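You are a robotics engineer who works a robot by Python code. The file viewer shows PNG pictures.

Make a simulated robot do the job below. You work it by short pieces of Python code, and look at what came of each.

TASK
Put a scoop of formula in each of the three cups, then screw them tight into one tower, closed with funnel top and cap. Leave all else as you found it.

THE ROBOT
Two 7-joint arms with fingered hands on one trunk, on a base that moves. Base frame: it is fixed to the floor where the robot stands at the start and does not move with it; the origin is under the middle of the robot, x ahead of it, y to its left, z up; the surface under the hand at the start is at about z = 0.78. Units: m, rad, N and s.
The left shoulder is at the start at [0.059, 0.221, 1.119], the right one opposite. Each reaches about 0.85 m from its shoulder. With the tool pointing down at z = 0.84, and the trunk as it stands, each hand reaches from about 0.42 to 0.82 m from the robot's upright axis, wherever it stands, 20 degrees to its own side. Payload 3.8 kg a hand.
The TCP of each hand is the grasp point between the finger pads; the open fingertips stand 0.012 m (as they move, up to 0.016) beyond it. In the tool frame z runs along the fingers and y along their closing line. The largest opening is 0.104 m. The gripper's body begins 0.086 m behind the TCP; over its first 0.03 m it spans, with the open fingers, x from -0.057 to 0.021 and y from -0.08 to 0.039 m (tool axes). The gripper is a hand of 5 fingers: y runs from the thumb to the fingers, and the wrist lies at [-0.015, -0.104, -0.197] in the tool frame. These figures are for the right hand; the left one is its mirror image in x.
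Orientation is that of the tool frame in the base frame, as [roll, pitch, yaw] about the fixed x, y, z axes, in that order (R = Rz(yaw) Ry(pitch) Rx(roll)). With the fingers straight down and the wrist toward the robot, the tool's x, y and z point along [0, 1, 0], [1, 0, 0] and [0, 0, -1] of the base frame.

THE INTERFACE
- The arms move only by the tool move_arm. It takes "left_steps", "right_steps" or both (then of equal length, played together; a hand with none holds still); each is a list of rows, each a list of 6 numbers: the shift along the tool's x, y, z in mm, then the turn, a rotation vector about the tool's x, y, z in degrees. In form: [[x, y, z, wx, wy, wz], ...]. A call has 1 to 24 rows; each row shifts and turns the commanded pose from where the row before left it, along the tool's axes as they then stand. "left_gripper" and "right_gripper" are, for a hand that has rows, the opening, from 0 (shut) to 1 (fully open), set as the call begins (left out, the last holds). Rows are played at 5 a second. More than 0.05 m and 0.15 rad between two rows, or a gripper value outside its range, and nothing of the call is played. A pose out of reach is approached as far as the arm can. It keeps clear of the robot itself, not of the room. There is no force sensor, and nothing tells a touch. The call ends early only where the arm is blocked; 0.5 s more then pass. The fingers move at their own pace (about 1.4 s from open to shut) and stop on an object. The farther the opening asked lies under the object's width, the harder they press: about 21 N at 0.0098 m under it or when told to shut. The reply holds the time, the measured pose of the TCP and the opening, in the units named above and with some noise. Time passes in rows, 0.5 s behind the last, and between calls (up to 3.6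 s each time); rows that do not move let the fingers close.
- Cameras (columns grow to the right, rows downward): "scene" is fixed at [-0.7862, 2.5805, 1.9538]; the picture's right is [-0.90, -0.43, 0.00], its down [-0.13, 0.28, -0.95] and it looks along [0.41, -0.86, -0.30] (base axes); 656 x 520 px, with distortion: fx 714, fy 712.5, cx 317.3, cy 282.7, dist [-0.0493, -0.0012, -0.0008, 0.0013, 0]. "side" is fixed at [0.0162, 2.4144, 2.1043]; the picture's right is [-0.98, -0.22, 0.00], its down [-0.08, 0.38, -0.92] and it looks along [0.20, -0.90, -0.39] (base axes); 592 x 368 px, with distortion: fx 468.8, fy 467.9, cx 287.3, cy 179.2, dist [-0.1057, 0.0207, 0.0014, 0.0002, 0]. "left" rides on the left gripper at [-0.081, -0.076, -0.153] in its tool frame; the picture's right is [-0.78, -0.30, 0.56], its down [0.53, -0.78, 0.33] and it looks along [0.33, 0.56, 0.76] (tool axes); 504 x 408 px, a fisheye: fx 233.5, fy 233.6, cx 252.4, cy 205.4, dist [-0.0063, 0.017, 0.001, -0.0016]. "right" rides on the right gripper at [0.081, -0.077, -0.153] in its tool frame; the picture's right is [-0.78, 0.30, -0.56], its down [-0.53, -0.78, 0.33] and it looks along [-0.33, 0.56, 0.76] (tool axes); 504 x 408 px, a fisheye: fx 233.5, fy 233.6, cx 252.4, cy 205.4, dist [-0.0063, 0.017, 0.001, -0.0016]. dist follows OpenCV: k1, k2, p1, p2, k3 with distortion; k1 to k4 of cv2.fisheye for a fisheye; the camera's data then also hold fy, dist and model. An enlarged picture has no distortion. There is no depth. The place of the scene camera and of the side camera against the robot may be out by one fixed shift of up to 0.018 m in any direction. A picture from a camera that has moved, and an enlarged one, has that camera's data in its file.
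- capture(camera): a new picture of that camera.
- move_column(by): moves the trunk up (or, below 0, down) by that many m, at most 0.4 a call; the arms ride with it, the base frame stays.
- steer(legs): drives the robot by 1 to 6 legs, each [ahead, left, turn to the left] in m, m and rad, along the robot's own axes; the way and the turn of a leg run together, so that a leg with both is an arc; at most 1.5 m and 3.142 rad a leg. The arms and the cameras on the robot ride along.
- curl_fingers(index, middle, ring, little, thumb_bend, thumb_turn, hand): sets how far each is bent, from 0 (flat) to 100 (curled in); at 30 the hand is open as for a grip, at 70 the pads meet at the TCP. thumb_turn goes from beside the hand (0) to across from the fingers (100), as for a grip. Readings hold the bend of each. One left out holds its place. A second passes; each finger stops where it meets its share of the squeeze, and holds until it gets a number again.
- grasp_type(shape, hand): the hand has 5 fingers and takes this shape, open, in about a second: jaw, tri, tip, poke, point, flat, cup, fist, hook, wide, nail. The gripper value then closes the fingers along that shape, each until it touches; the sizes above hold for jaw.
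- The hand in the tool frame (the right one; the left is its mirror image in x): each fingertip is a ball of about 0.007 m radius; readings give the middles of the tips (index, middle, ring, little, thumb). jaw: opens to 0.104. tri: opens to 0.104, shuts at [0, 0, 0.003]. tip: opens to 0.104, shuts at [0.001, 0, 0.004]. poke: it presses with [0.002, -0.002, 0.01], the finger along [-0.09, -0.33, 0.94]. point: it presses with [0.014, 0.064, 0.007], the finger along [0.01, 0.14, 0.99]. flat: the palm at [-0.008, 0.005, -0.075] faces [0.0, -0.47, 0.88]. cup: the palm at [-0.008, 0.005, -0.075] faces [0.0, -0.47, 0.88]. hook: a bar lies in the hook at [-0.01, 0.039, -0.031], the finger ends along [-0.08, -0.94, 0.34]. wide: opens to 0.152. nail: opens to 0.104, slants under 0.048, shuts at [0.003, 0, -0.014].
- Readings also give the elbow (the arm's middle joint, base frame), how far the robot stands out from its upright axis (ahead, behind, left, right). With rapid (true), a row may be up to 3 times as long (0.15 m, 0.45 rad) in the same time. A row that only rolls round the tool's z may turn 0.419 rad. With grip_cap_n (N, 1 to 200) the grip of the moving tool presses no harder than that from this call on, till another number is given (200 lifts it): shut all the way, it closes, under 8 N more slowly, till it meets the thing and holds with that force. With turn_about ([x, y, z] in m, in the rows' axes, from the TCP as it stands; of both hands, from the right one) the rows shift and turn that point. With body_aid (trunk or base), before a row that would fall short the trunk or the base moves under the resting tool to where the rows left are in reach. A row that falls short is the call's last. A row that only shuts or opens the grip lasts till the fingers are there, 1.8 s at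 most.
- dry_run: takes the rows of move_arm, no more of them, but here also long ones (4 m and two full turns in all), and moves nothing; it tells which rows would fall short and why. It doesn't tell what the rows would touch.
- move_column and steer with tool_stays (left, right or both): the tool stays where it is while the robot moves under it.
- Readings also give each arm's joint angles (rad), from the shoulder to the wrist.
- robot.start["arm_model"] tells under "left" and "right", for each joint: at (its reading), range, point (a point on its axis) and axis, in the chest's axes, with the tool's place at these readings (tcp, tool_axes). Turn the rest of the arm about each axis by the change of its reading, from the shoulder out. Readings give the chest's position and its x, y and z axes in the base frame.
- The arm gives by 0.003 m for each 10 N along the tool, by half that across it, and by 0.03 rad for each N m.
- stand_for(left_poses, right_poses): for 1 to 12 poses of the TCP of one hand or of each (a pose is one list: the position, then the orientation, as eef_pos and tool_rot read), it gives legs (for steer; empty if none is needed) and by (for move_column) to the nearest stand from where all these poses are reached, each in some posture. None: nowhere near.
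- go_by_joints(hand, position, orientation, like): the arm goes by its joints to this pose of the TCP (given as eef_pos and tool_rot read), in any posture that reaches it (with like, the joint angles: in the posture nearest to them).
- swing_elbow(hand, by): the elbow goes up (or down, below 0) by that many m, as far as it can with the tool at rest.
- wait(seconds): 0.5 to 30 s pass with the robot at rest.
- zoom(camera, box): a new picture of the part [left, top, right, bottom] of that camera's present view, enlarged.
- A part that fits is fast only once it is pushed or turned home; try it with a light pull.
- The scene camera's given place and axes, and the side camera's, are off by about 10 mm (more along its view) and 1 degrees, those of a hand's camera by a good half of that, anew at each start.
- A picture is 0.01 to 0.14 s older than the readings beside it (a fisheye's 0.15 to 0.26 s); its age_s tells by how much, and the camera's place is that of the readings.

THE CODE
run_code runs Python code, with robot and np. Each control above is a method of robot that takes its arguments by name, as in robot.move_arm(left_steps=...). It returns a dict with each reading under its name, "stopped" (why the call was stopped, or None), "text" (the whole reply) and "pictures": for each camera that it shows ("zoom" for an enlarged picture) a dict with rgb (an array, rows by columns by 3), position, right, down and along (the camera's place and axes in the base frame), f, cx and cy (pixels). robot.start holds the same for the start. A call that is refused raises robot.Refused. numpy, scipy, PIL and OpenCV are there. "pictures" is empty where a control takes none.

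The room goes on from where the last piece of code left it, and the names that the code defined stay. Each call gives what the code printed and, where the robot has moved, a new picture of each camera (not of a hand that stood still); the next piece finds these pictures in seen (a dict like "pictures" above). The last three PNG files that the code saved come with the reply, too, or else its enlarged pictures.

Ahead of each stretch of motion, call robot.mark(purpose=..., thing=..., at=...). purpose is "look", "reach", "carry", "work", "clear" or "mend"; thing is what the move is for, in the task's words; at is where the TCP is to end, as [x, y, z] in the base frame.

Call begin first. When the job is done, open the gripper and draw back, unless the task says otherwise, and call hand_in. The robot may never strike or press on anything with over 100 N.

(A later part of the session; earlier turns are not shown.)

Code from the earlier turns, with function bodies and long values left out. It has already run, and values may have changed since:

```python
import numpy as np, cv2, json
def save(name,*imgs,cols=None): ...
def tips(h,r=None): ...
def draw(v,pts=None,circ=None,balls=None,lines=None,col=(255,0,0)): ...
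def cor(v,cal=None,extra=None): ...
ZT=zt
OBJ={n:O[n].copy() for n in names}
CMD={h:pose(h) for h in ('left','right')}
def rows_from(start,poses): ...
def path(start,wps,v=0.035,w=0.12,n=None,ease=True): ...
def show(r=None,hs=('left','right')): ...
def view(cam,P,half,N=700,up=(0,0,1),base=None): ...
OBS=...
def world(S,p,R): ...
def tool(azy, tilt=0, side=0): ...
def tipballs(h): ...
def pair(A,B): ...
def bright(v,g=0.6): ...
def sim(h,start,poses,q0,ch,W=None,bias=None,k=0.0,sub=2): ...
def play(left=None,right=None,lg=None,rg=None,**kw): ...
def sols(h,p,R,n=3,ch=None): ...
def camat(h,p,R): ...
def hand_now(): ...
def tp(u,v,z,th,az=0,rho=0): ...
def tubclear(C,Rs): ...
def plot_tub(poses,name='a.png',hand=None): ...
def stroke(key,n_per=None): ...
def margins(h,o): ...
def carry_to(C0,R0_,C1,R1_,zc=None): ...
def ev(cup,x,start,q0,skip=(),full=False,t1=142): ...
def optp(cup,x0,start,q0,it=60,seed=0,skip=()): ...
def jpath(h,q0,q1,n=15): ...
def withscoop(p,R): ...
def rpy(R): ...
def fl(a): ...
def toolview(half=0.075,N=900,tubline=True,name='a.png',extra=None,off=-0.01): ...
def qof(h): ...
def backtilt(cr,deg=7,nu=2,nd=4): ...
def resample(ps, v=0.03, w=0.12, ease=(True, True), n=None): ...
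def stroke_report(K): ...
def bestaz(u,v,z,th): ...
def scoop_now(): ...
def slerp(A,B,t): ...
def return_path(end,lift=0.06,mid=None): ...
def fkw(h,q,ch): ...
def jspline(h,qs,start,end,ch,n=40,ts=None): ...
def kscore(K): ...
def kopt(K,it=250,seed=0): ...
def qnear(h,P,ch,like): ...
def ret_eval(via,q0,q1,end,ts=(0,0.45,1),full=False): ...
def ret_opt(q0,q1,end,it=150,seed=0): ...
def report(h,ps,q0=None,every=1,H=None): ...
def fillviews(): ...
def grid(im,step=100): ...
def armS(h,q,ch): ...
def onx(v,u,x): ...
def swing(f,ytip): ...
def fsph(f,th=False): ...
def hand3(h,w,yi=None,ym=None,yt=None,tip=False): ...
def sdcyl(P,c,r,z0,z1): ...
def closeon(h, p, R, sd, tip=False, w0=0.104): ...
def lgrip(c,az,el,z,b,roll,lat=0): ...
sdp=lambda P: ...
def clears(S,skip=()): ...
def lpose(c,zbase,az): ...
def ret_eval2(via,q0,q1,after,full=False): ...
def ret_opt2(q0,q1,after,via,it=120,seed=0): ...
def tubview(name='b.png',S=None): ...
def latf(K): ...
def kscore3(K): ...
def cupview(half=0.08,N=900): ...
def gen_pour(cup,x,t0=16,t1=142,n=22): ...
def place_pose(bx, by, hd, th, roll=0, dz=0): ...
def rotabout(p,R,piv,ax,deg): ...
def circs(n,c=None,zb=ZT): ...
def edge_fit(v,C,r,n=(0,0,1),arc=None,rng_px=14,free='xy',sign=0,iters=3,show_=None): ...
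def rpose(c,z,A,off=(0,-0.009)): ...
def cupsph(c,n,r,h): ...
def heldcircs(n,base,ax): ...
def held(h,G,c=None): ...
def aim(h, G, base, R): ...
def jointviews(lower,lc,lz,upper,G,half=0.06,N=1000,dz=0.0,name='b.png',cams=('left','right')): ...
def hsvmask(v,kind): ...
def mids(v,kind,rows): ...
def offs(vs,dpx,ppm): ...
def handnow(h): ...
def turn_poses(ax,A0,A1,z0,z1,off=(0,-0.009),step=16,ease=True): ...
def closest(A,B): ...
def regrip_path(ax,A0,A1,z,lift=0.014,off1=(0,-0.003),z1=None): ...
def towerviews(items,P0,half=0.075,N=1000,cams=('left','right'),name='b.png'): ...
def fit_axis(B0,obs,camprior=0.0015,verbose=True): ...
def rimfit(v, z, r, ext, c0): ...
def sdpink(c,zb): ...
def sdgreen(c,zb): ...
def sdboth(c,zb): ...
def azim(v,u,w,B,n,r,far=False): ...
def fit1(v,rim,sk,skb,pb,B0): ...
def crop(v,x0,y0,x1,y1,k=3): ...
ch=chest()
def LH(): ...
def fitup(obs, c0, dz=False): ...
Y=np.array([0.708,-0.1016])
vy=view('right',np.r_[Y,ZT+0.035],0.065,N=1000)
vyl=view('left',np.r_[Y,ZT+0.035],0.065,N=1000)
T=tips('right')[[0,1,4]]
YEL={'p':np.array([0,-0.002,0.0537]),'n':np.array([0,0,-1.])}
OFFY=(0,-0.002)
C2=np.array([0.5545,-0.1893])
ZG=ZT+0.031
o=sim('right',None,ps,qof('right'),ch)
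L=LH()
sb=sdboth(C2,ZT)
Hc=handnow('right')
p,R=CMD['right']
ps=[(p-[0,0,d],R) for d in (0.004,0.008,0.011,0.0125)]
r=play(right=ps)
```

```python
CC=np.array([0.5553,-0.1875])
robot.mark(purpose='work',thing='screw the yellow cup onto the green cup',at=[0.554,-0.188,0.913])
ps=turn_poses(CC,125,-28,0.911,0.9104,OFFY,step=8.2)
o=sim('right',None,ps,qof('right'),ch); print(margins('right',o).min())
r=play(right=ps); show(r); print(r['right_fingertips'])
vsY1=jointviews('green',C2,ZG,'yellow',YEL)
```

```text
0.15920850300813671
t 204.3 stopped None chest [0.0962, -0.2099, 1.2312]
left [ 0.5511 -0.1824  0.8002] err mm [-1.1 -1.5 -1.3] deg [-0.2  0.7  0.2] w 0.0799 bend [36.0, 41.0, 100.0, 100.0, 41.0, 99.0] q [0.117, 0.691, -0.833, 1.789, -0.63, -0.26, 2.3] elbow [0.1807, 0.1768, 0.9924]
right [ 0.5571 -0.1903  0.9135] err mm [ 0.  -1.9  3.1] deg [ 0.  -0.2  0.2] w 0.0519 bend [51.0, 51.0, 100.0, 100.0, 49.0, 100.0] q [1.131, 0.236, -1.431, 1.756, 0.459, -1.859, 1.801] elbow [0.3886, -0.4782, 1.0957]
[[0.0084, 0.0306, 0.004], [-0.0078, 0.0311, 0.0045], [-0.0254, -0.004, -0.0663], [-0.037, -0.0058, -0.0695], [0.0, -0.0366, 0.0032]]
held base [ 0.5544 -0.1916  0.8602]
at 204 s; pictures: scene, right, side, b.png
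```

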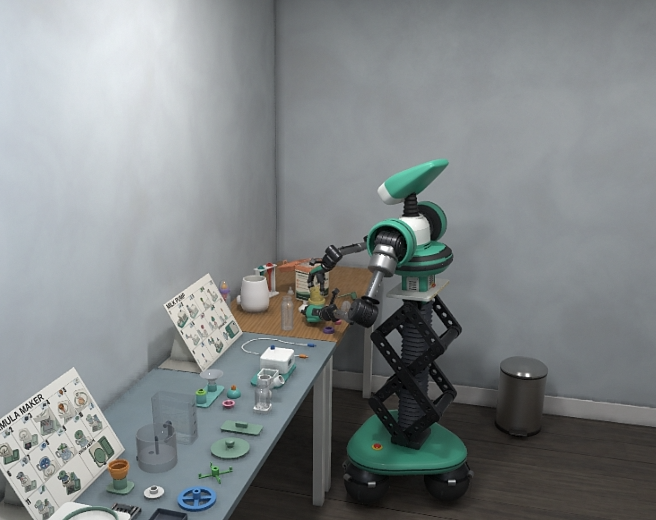

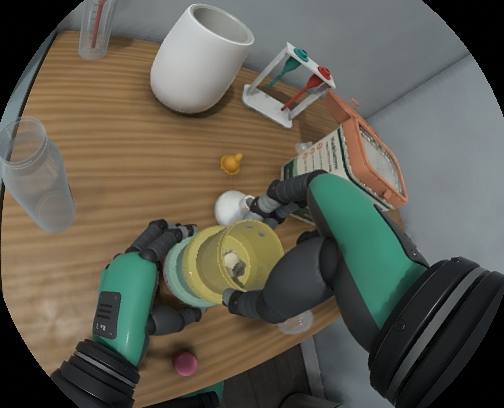

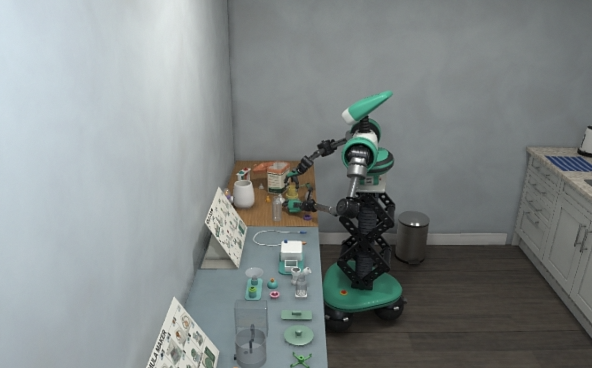

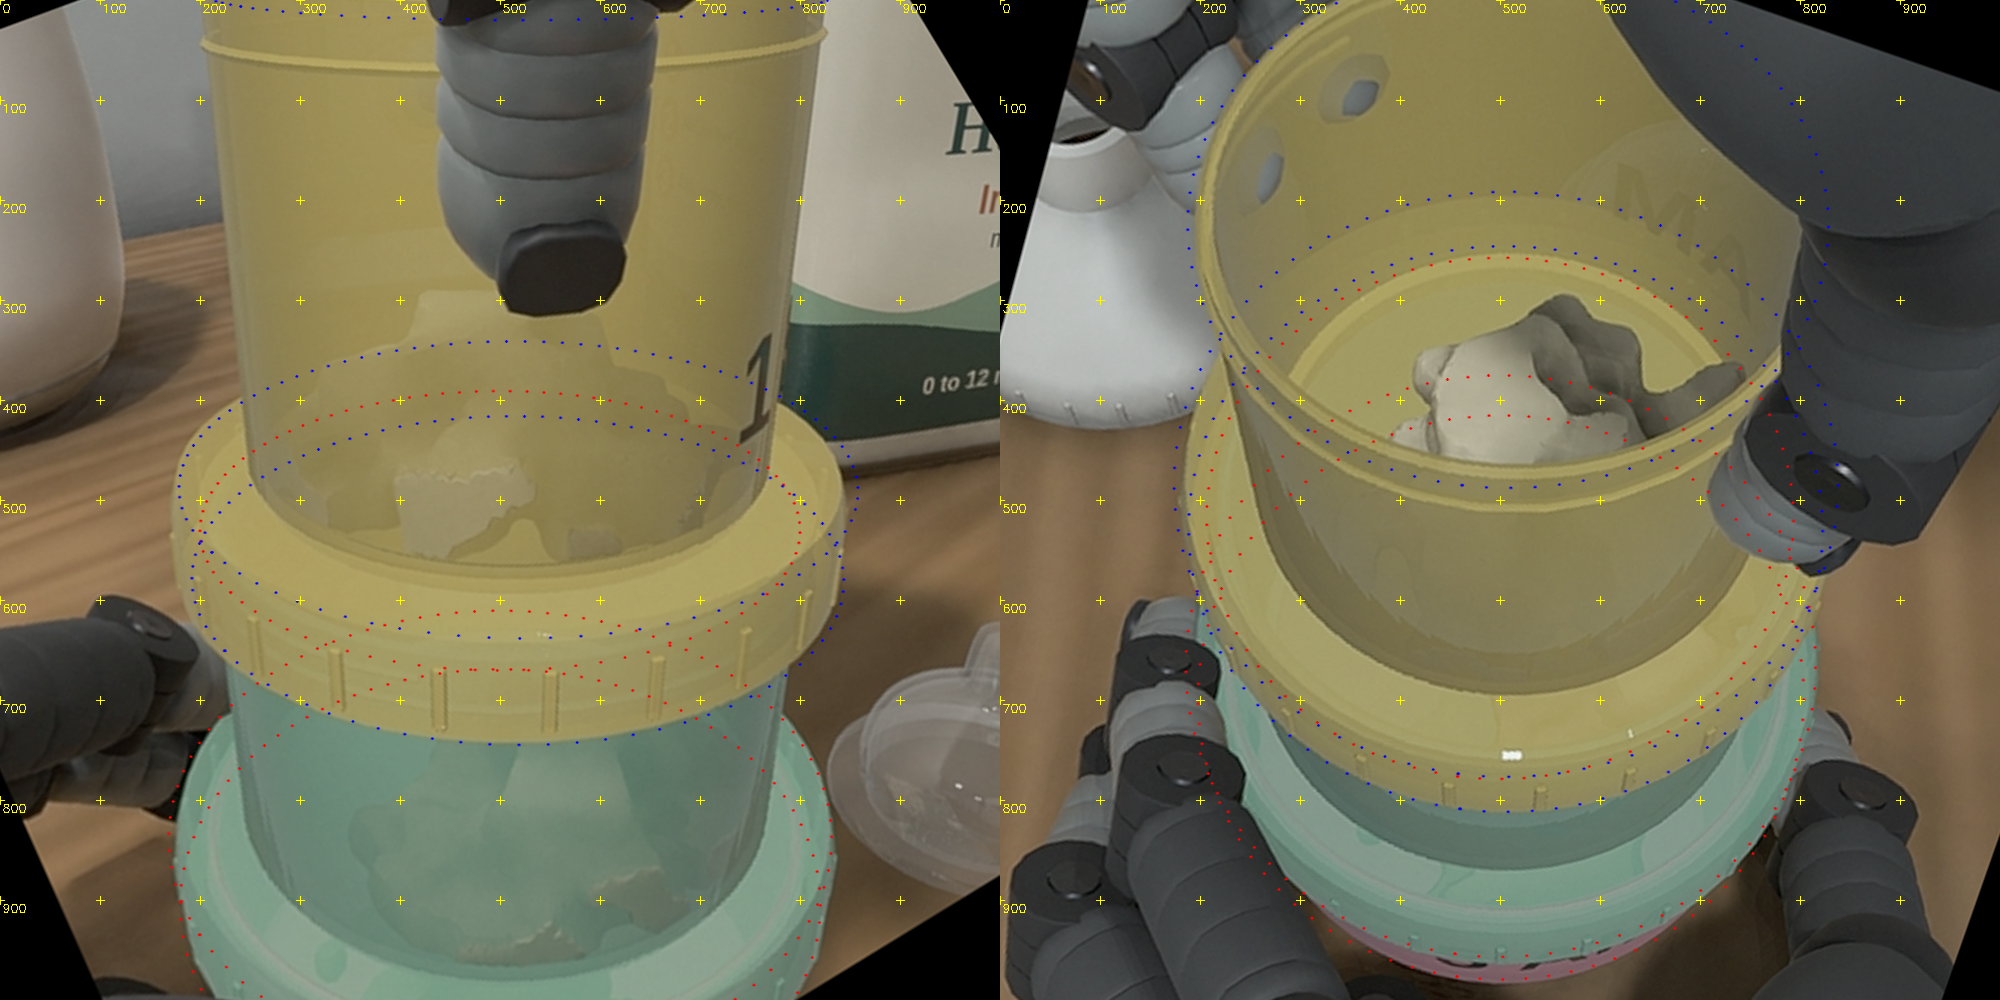

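```python
def rollback(c,z,A0,A1,off):
    pe,Re=rpose(c,z,A1,off); p,R=CMD['right']; n=int(np.ceil((A1-A0-14)/22))
    return [CMD['right'],((p+pe)/2,tool(A0+7))]+[((p+pe)/2,tool(A0+7+(A1-A0-14)*(k+1)/n)) for k in range(n)]+[(pe,Re)]
ps=rollback(np.array([0.5562,-0.1876]),0.9128,-28,142,OFFY); print(np.round(rows_from(CMD['right'],ps),1))
o=sim('right',None,ps,qof('right'),ch); print(margins('right',o).min())
robot.mark(purpose='reach',thing='yellow cup, new grip for screwing it on',at=[0.554,-0.188,0.913])
r=play(right=ps,rg=0.78); show(r,('right',))
ZY=ZT+0.0805
def ycheck(zb=ZY,n='yellow',c=None,half=0.06):
    c=C2 if c is None else c; Pq=np.r_[c,zb+OBJ[n][2]-0.02]; T=tips('right')[[0,1,4]]; ims=[]; vs=[]
    for cam in ('left','right'):
        v=view(cam,Pq,half,N=1000); vs.append(v); ims.append(grid(draw(cor(bright(v,0.8)),circ=circs(n,c,zb),balls=[(t,0.007) for t in T])))
    save('b.png',*ims); return vs
vs=ycheck()
```

```text
[[  0.    0.    0.    0.    0.    0. ]
 [  0.3  -1.6  -1.2   0.    0.   -7. ]
 [  0.    0.    0.    0.    0.  -19.5]
 [  0.    0.    0.    0.    0.  -19.5]
 [  0.    0.    0.    0.    0.  -19.5]
 [  0.    0.    0.    0.    0.  -19.5]
 [  0.    0.    0.    0.    0.  -19.5]
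 [  0.    0.    0.    0.    0.  -19.5]
 [  0.    0.    0.    0.    0.  -19.5]
 [  0.    0.    0.    0.    0.  -19.5]
 [  0.1   1.6  -1.2   0.    0.   -7. ]]
0.14943309666642945
t 208.0 stopped None chest [0.0975, -0.2104, 1.2309]
right [ 0.5528 -0.1891  0.9146] err mm [-1.8 -2.7  1.8] deg [ 0.4  0.1 -0.2] w 0.0813 bend [39.0, 39.0, 95.0, 96.0, 39.0, 99.0] q [1.332, 0.213, -1.442, 1.105, 1.929, -1.534, -1.655] elbow [0.4135, -0.472, 1.1466]
at 208 s; pictures: scene, right, side, b.png
```

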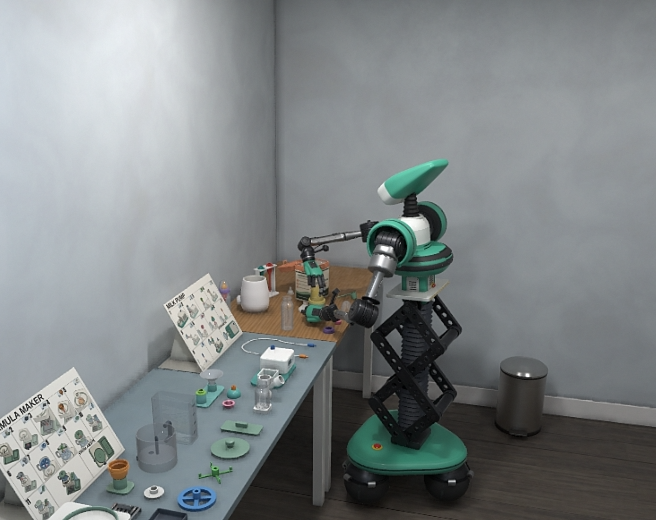

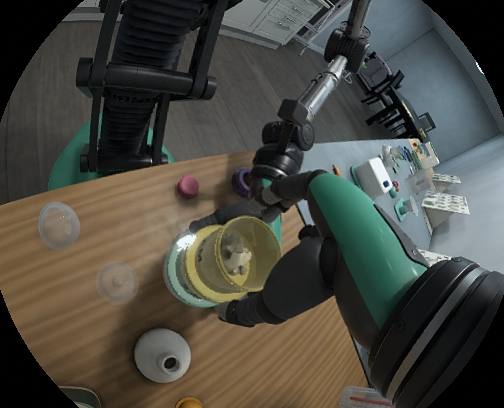

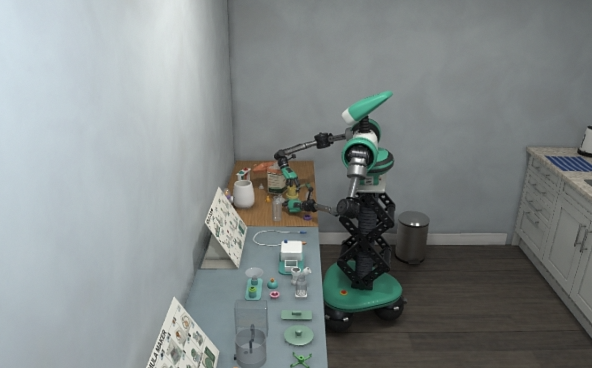

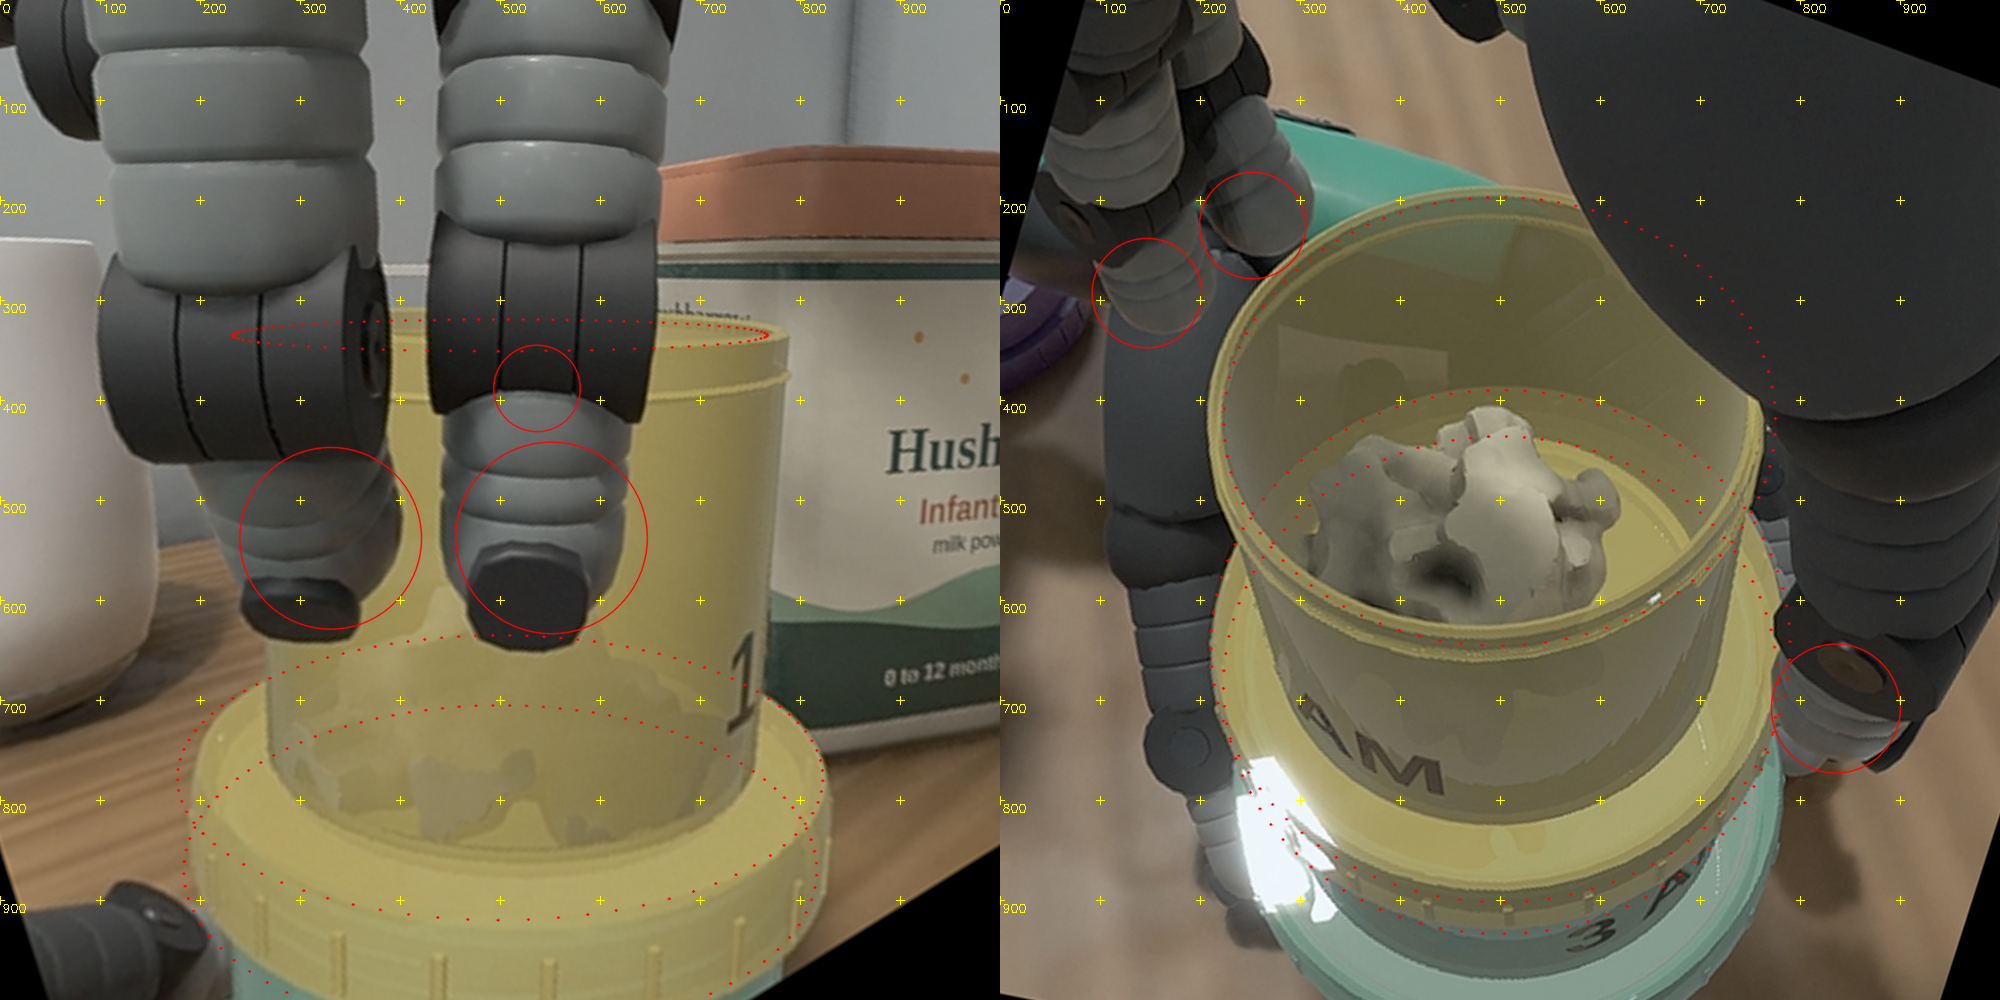

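```python
robot.mark(purpose='work',thing='screw the yellow cup onto the green cup',at=[0.554,-0.188,0.911])
r=play(right=[CMD['right']],rg=0.46); show(r,('right',)); print(r['right_fingertips'])
YEL2={'p':np.array([0.002,-0.0015,0.053]),'n':np.array([0,0,-1.])}
vsY2=jointviews('green',C2,ZG,'yellow',YEL2)
```

```text
t 209.5 stopped None chest [0.0977, -0.2104, 1.2309]
right [ 0.5532 -0.189   0.9147] err mm [-1.4 -2.6  1.9] deg [ 0.1  0.  -0.1] w 0.0504 bend [50.0, 51.0, 98.0, 100.0, 51.0, 100.0] q [1.333, 0.211, -1.442, 1.105, 1.927, -1.532, -1.651] elbow [0.4135, -0.472, 1.1466]
[[0.0085, 0.0322, 0.0043], [-0.0091, 0.0326, 0.0043], [-0.025, -0.0066, -0.059], [-0.0362, -0.0079, -0.0657], [-0.0003, -0.0349, 0.0029]]
held base [ 0.5538 -0.1883  0.8623]
at 210 s; pictures: scene, right, side, b.png
```

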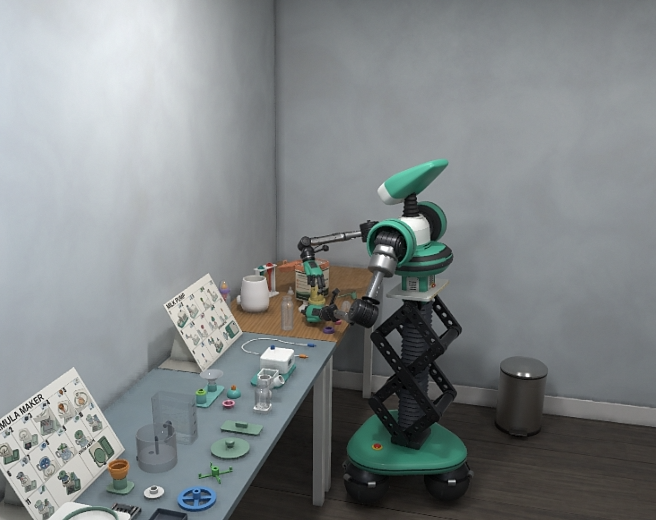

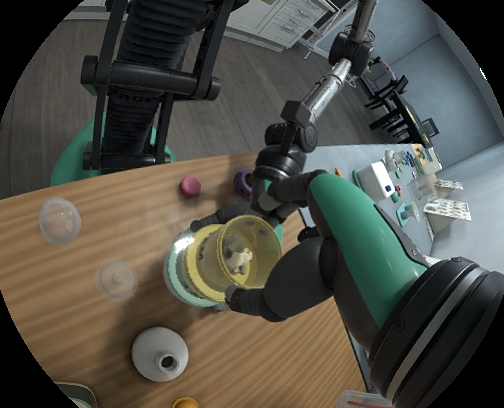

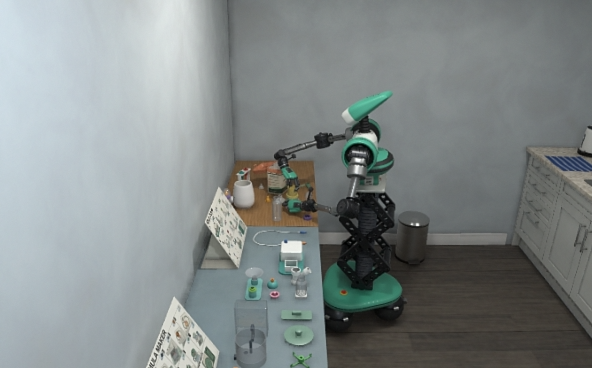

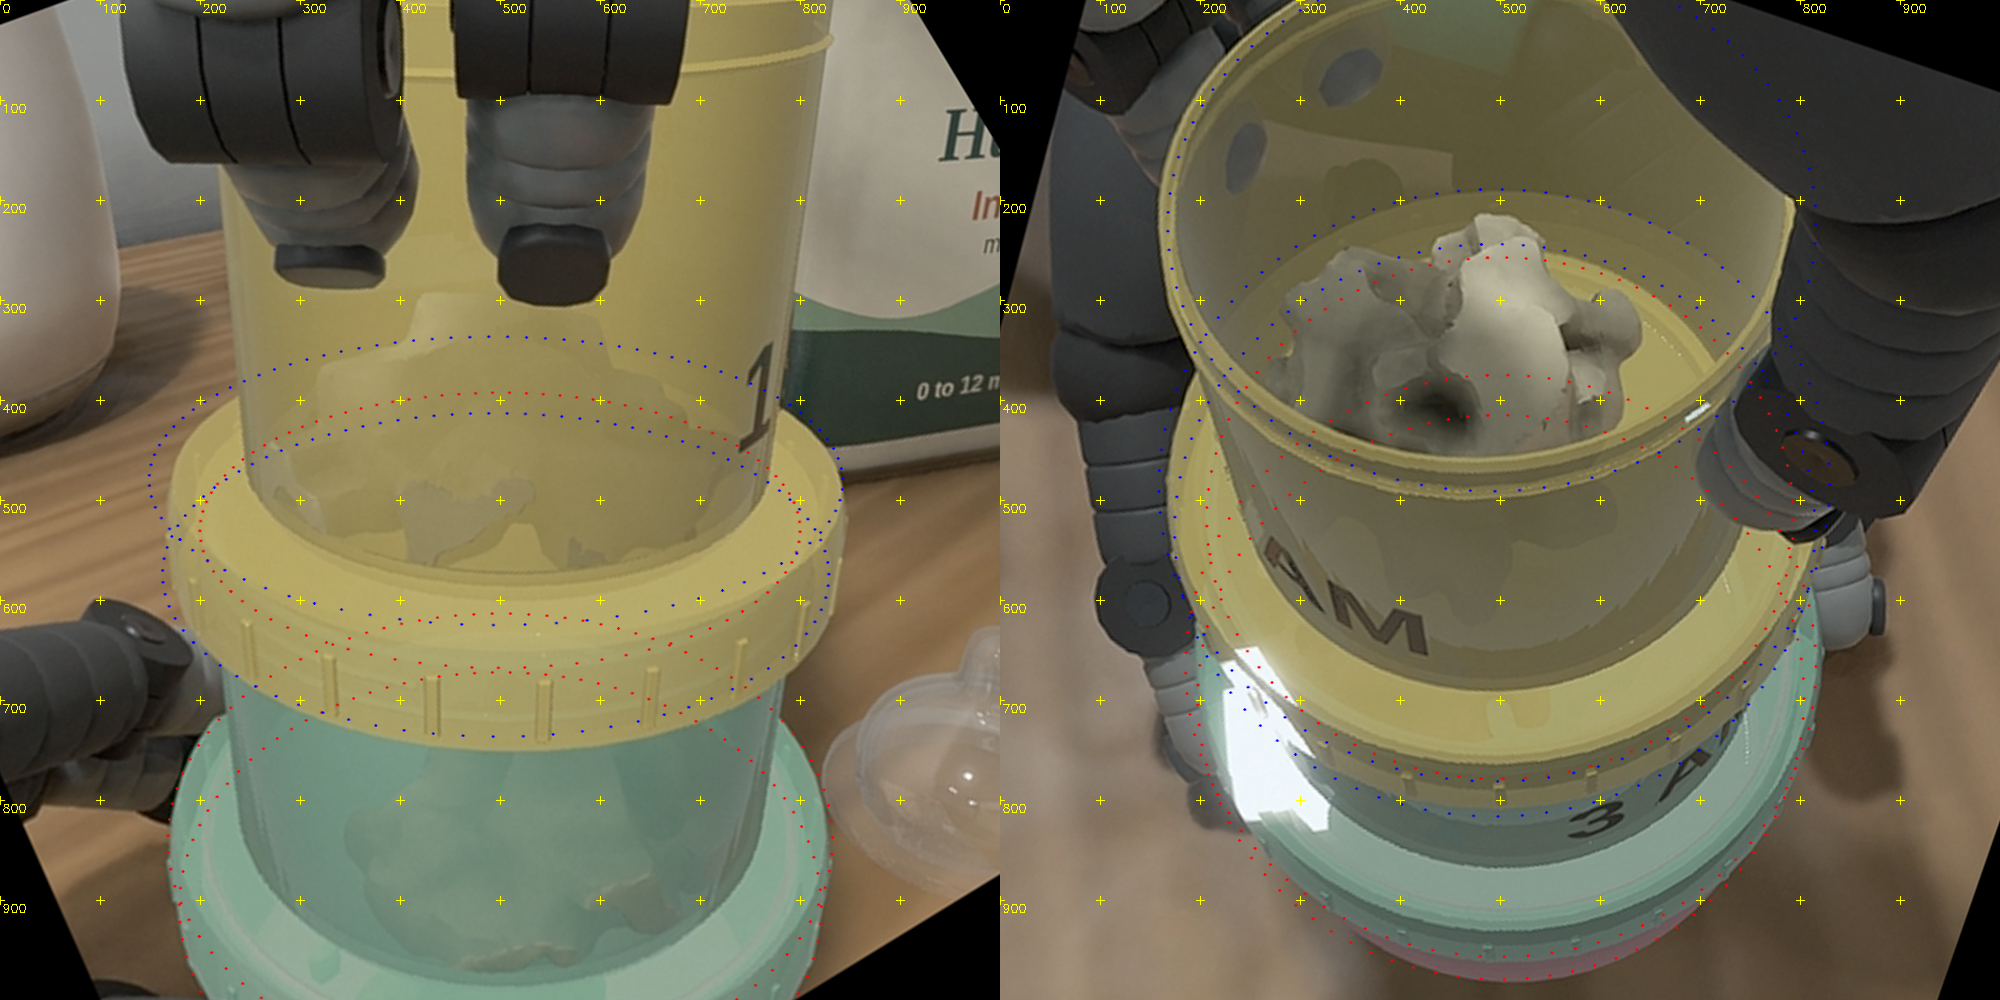

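```python
OFF2=(0.001,-0.0012); CC=np.array([0.5552,-0.1878])
ps=turn_poses(CC,142,20,0.9112,0.9100,OFF2,step=8.2)
r=play(right=ps); show(r); print(r['right_fingertips'])
vsY3=jointviews('green',C2,ZG,'yellow',YEL2)
```

```text
t 213.1 stopped None chest [0.0984, -0.2105, 1.2284]
left [ 0.5514 -0.1832  0.8008] err mm [-0.8 -2.3 -0.7] deg [-0.3  0.5  0.1] w 0.0814 bend [35.0, 41.0, 100.0, 100.0, 41.0, 99.0] q [0.117, 0.696, -0.833, 1.796, -0.628, -0.262, 2.3] elbow [0.1786, 0.1811, 0.9924]
right [ 0.5561 -0.191   0.9128] err mm [-0.6 -2.7  2.8] deg [ 0.2 -0.3  0.1] w 0.052 bend [50.0, 51.0, 100.0, 100.0, 49.0, 100.0] q [1.244, 0.529, -1.529, 1.946, 0.616, -1.239, 1.147] elbow [0.3767, -0.5626, 1.1277]
[[0.0088, 0.0332, 0.0036], [-0.0091, 0.0326, 0.0043], [-0.025, -0.0043, -0.0659], [-0.0369, -0.0051, -0.0711], [-0.0017, -0.0365, 0.0031]]
held base [ 0.5562 -0.1902  0.8608]
at 213 s; pictures: scene, right, side, b.png
```

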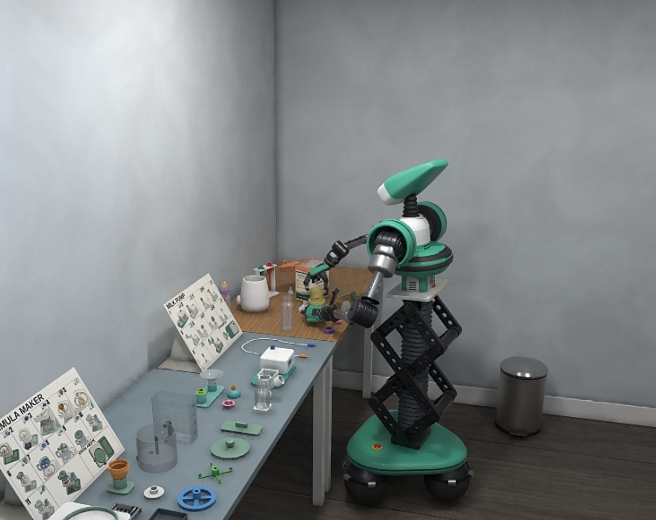

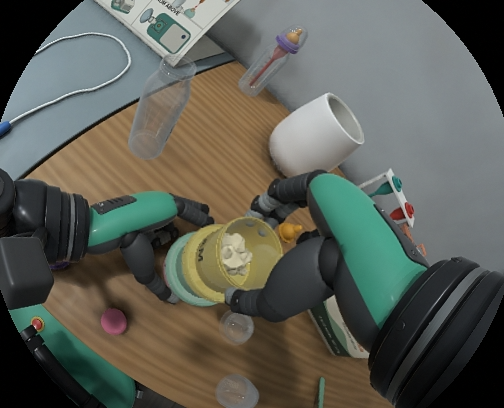

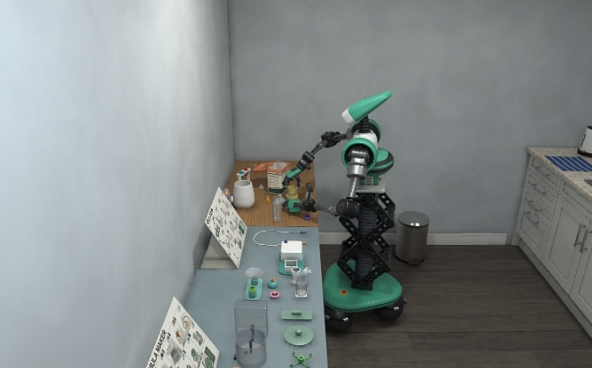

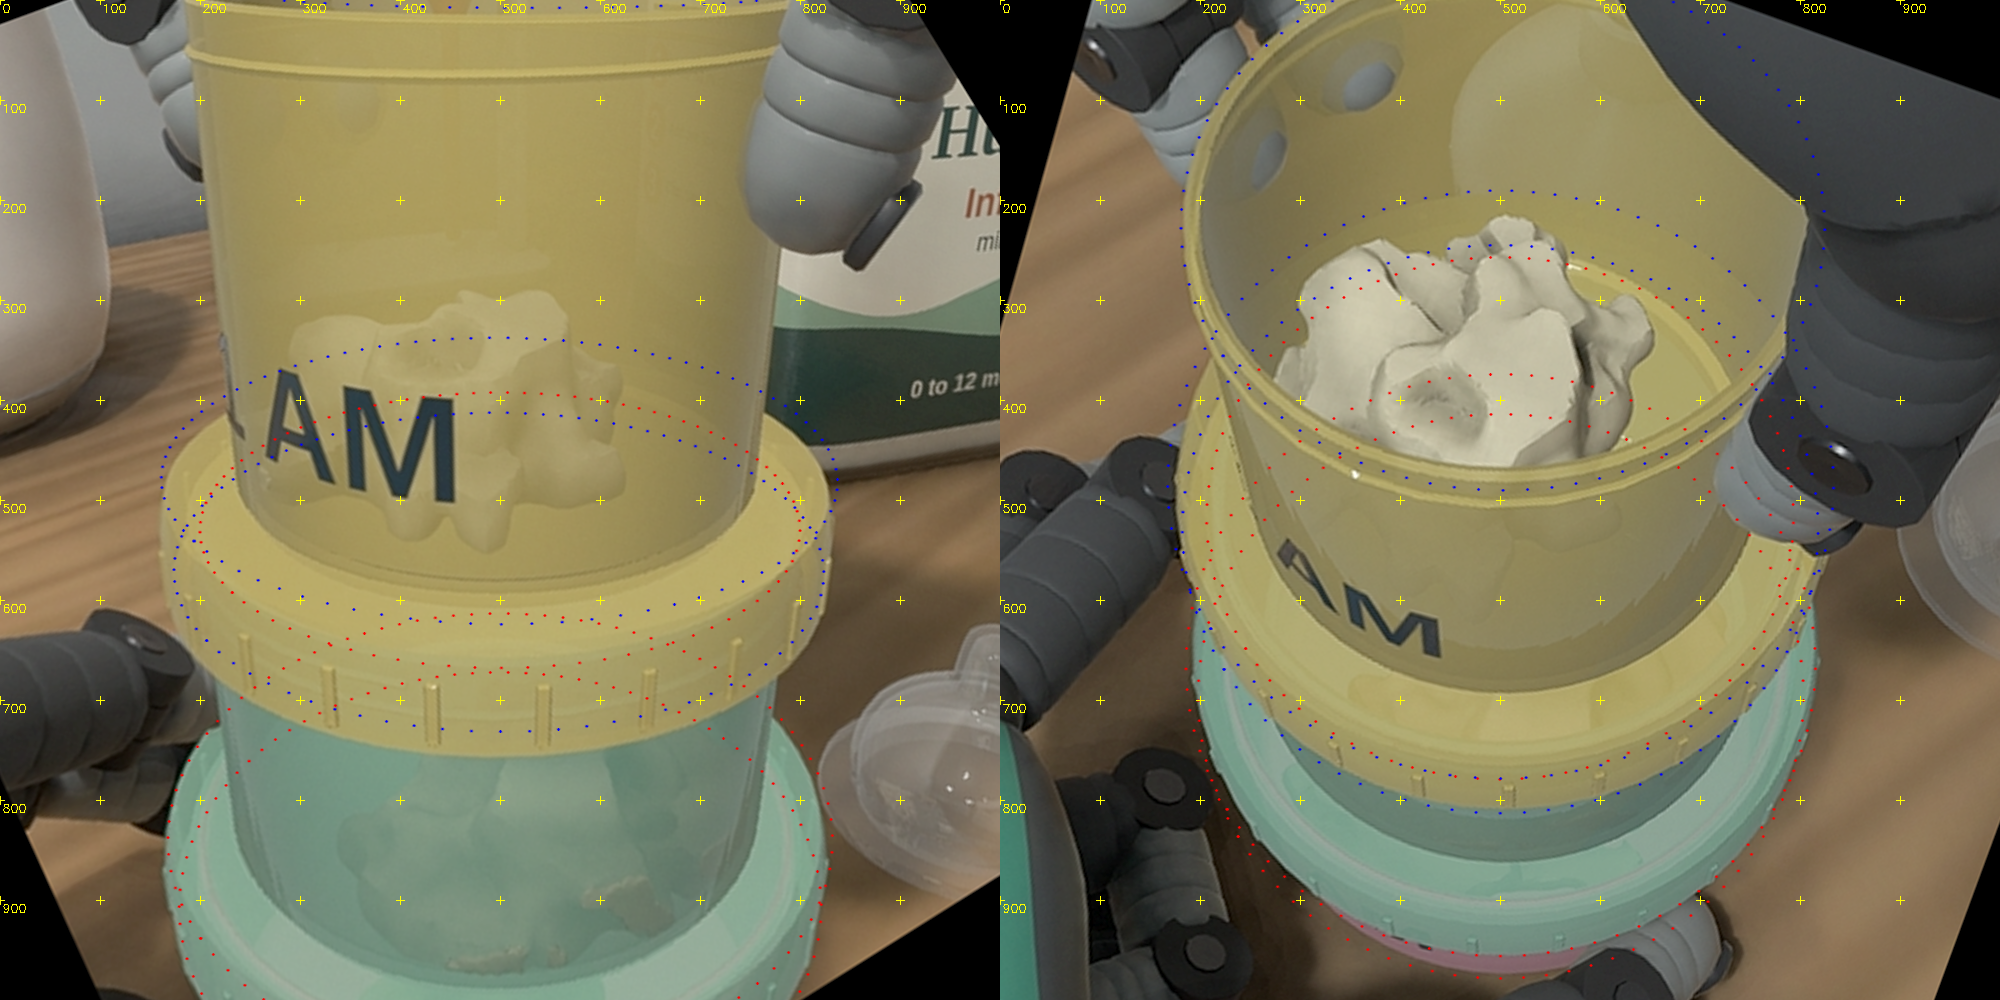

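```python
ps=turn_poses(CC,20,-28,0.9100,0.9096,OFF2,step=8.2)
r=play(right=ps); show(r,('right',)); print(r['right_fingertips'])
vsY4=jointviews('green',C2,ZG,'yellow',YEL2,name='a.png')
t=np.array(r['right_fingertips']); free=abs(t[4,0])<0.003
if free:
    ps=rollback(np.array([0.5562,-0.1876]),0.9115,-28,142,OFFY)
    robot.mark(purpose='reach',thing='yellow cup, new grip for screwing it on',at=[0.554,-0.188,0.912])
    r=play(right=ps,rg=0.78); show(r,('right',)); vs=ycheck(ZT+0.080)
```

```text
t 214.9 stopped None chest [0.0977, -0.2106, 1.2299]
right [ 0.5548 -0.1922  0.9119] err mm [-1.  -3.   2.3] deg [ 0.3 -0.3  0.2] w 0.052 bend [50.0, 51.0, 100.0, 100.0, 49.0, 100.0] q [1.161, 0.246, -1.464, 1.766, 0.489, -1.847, 1.834] elbow [0.3939, -0.4781, 1.1006]
[[0.0088, 0.0332, 0.0036], [-0.0091, 0.0326, 0.0043], [-0.025, -0.0043, -0.0659], [-0.0369, -0.0051, -0.0711], [0.0, -0.0357, 0.0026]]
held base [ 0.5549 -0.1903  0.8598]
t 218.7 stopped None chest [0.0979, -0.2107, 1.23]
right [ 0.554  -0.1892  0.9128] err mm [-0.6 -2.8  1.3] deg [ 0.1  0.4 -0.1] w 0.083 bend [39.0, 39.0, 95.0, 96.0, 38.0, 98.0] q [1.349, 0.209, -1.473, 1.091, 1.957, -1.525, -1.667] elbow [0.4106, -0.4697, 1.1463]
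at 219 s; pictures: scene, right, side, a.png, b.png
```

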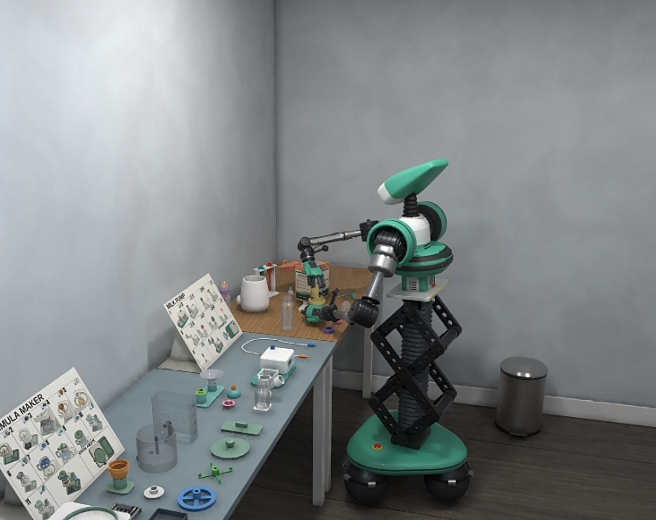

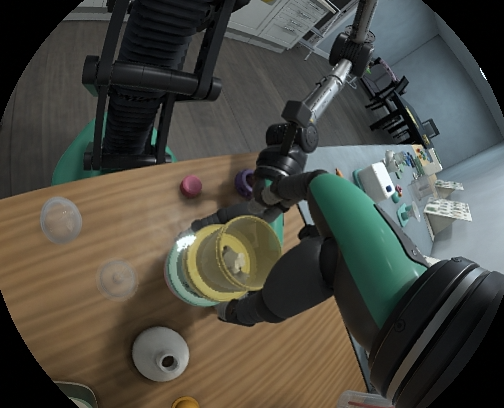

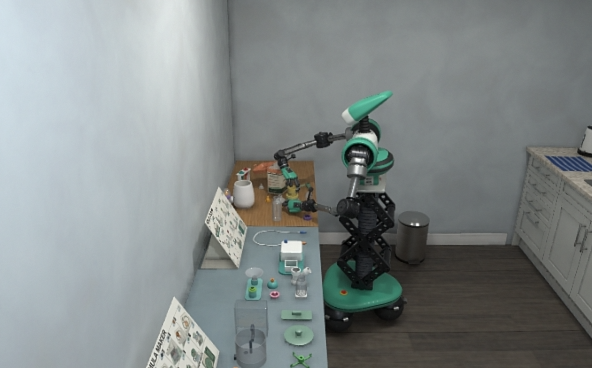

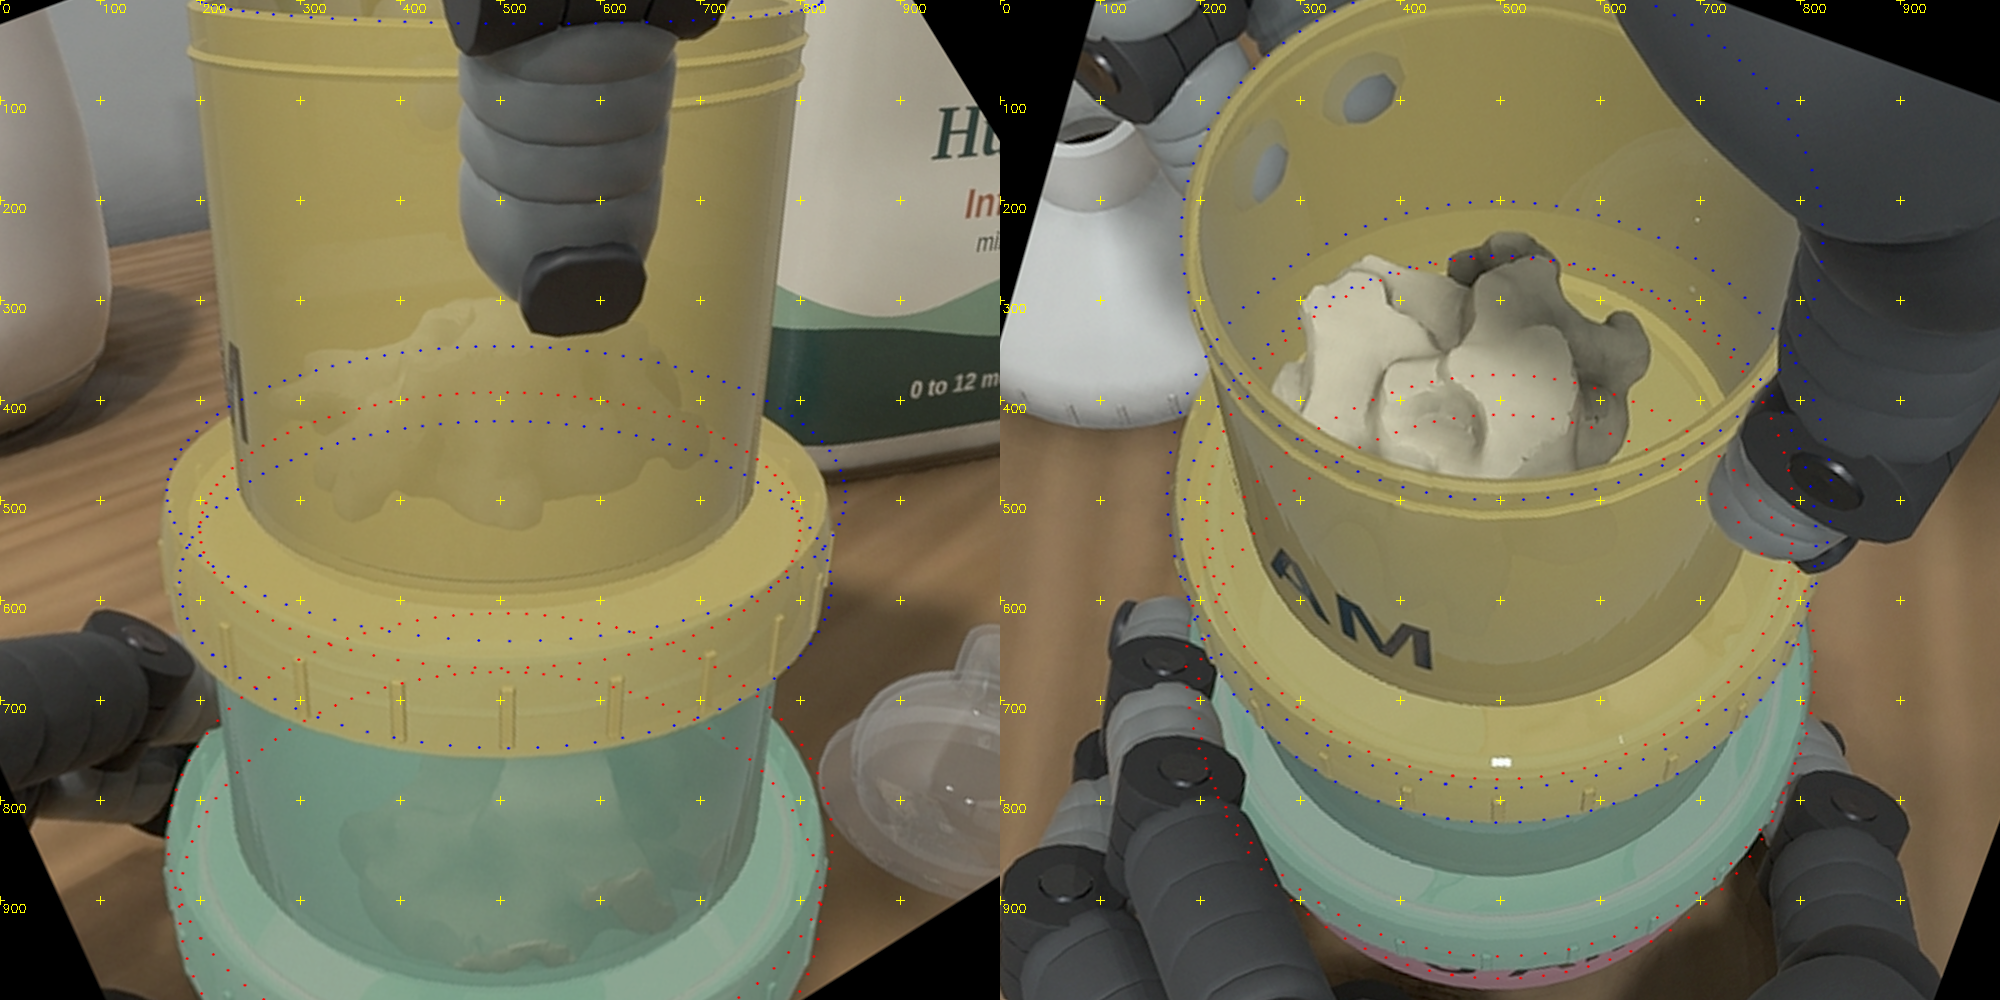

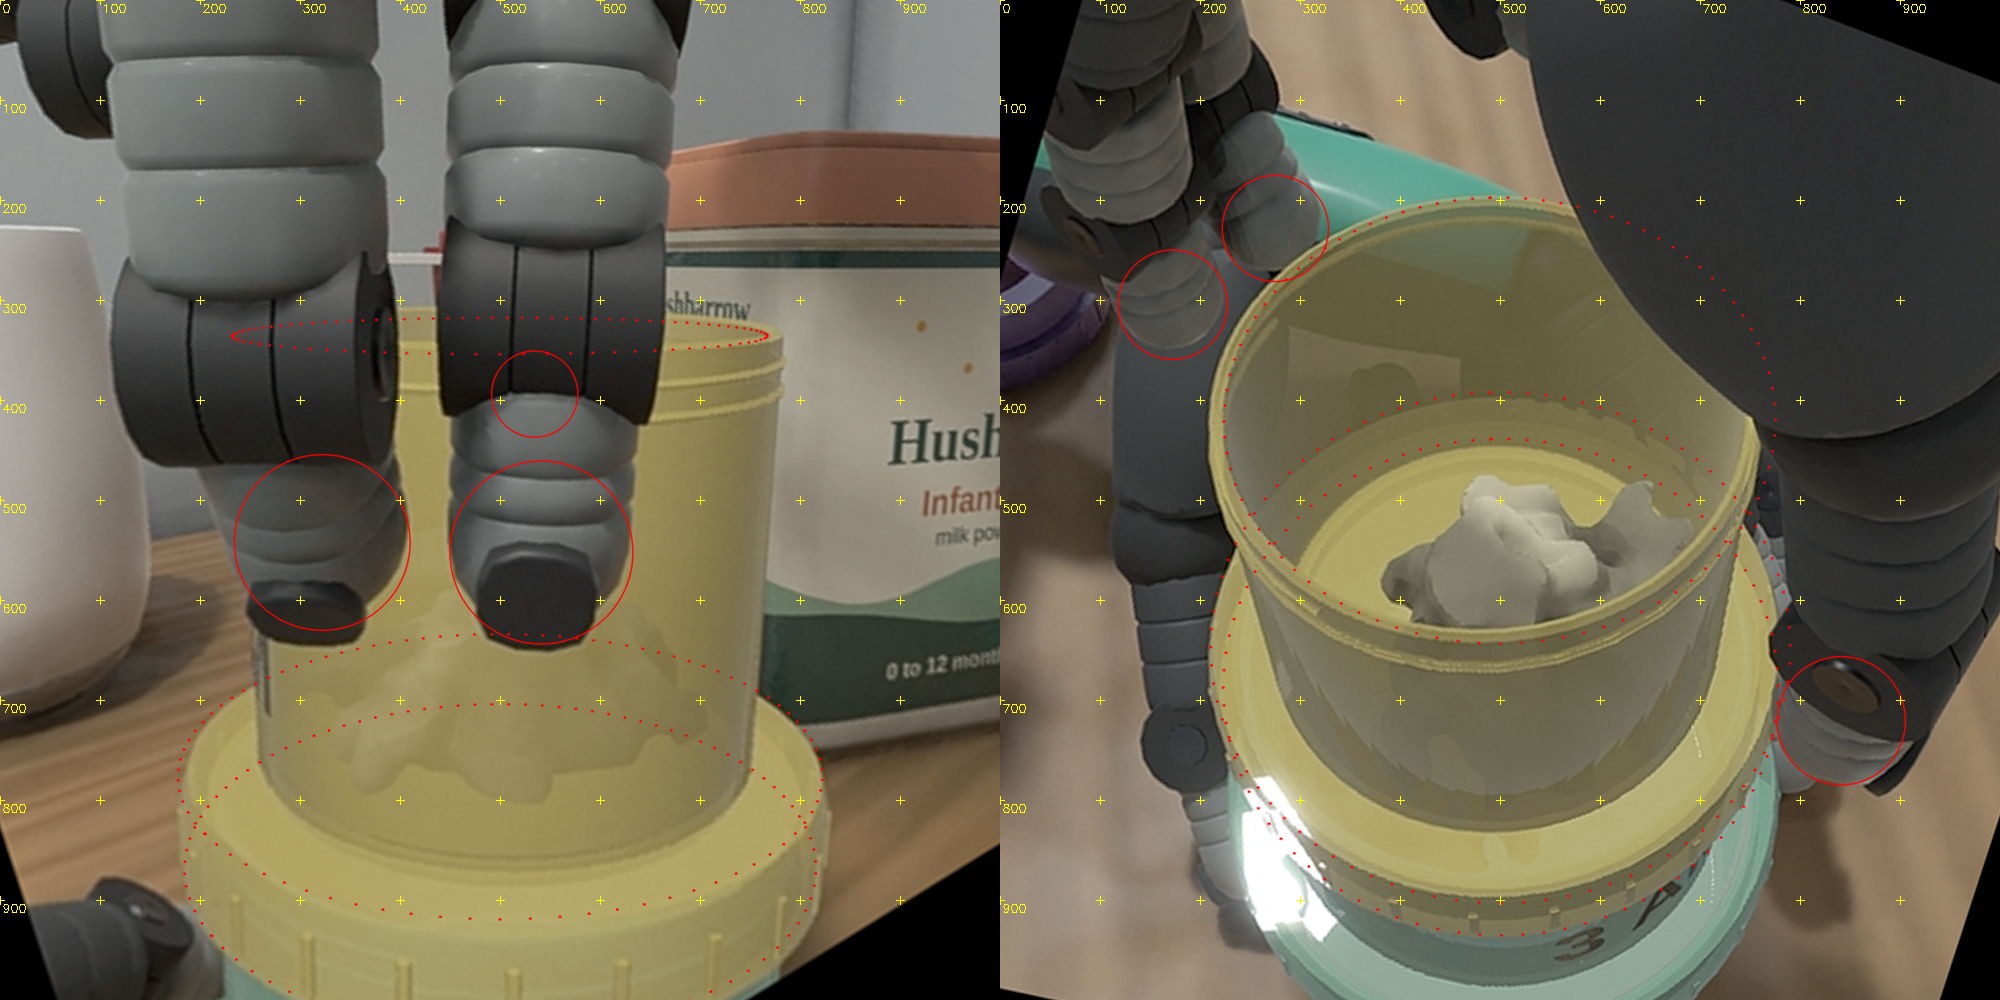

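```python
robot.mark(purpose='work',thing='screw the yellow cup tight on the green cup',at=[0.554,-0.188,0.910])
r=play(right=[CMD['right']],rg=0.44); print(r['right_fingertips'],r['right_width'])
t=np.array(r['right_fingertips']); cy=(t[:2,1].mean()+0.001+t[4,1])/2; cx=-(t[1,1]-t[0,1])*0.074/0.036; print('cx,cy',cx,cy)
OFF3=(0.001,round(cy,4))
ps=turn_poses(CC,142,50,0.9102,0.9093,OFF3,step=8.2)
r=play(right=ps); show(r); print(r['right_fingertips'])
def ribviews(name='b.png',z=0.062,half=0.06):
    vs=[view(c,np.r_[C2,ZT+z],half,N=1000) for c in ('left','right')]; save(name,*[grid(bright(v,0.8)['rgb'].copy()) for v in vs]); return vs
RV=[ribviews()]
```

```text
[[0.0094, 0.0328, 0.0037], [-0.0077, 0.0311, 0.0039], [-0.0249, -0.0067, -0.0615], [-0.036, -0.0068, -0.0671], [0.0009, -0.0349, 0.003]] 0.0496
cx,cy 0.003494444444444452 -0.0009750000000000002
t 223.3 stopped None chest [0.0977, -0.2109, 1.2301]
left [ 0.5514 -0.1836  0.8009] err mm [-0.8 -2.7 -0.6] deg [-0.2  0.4  0.2] w 0.0829 bend [35.0, 41.0, 100.0, 100.0, 40.0, 99.0] q [0.113, 0.691, -0.829, 1.791, -0.635, -0.258, 2.302] elbow [0.1797, 0.179, 0.9922]
right [ 0.5563 -0.1902  0.9117] err mm [-0.3 -2.5  2.4] deg [ 0.3 -0.3  0.2] w 0.0511 bend [51.0, 51.0, 100.0, 100.0, 49.0, 100.0] q [1.398, 0.611, -1.662, 1.876, 0.988, -0.829, 0.545] elbow [0.3758, -0.5802, 1.1683]
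[[0.0088, 0.0317, 0.0039], [-0.0087, 0.0306, 0.0043], [-0.0254, -0.004, -0.0654], [-0.0367, -0.0064, -0.07], [0.0003, -0.0362, 0.0025]]
at 223 s; pictures: scene, right, side, b.png
```

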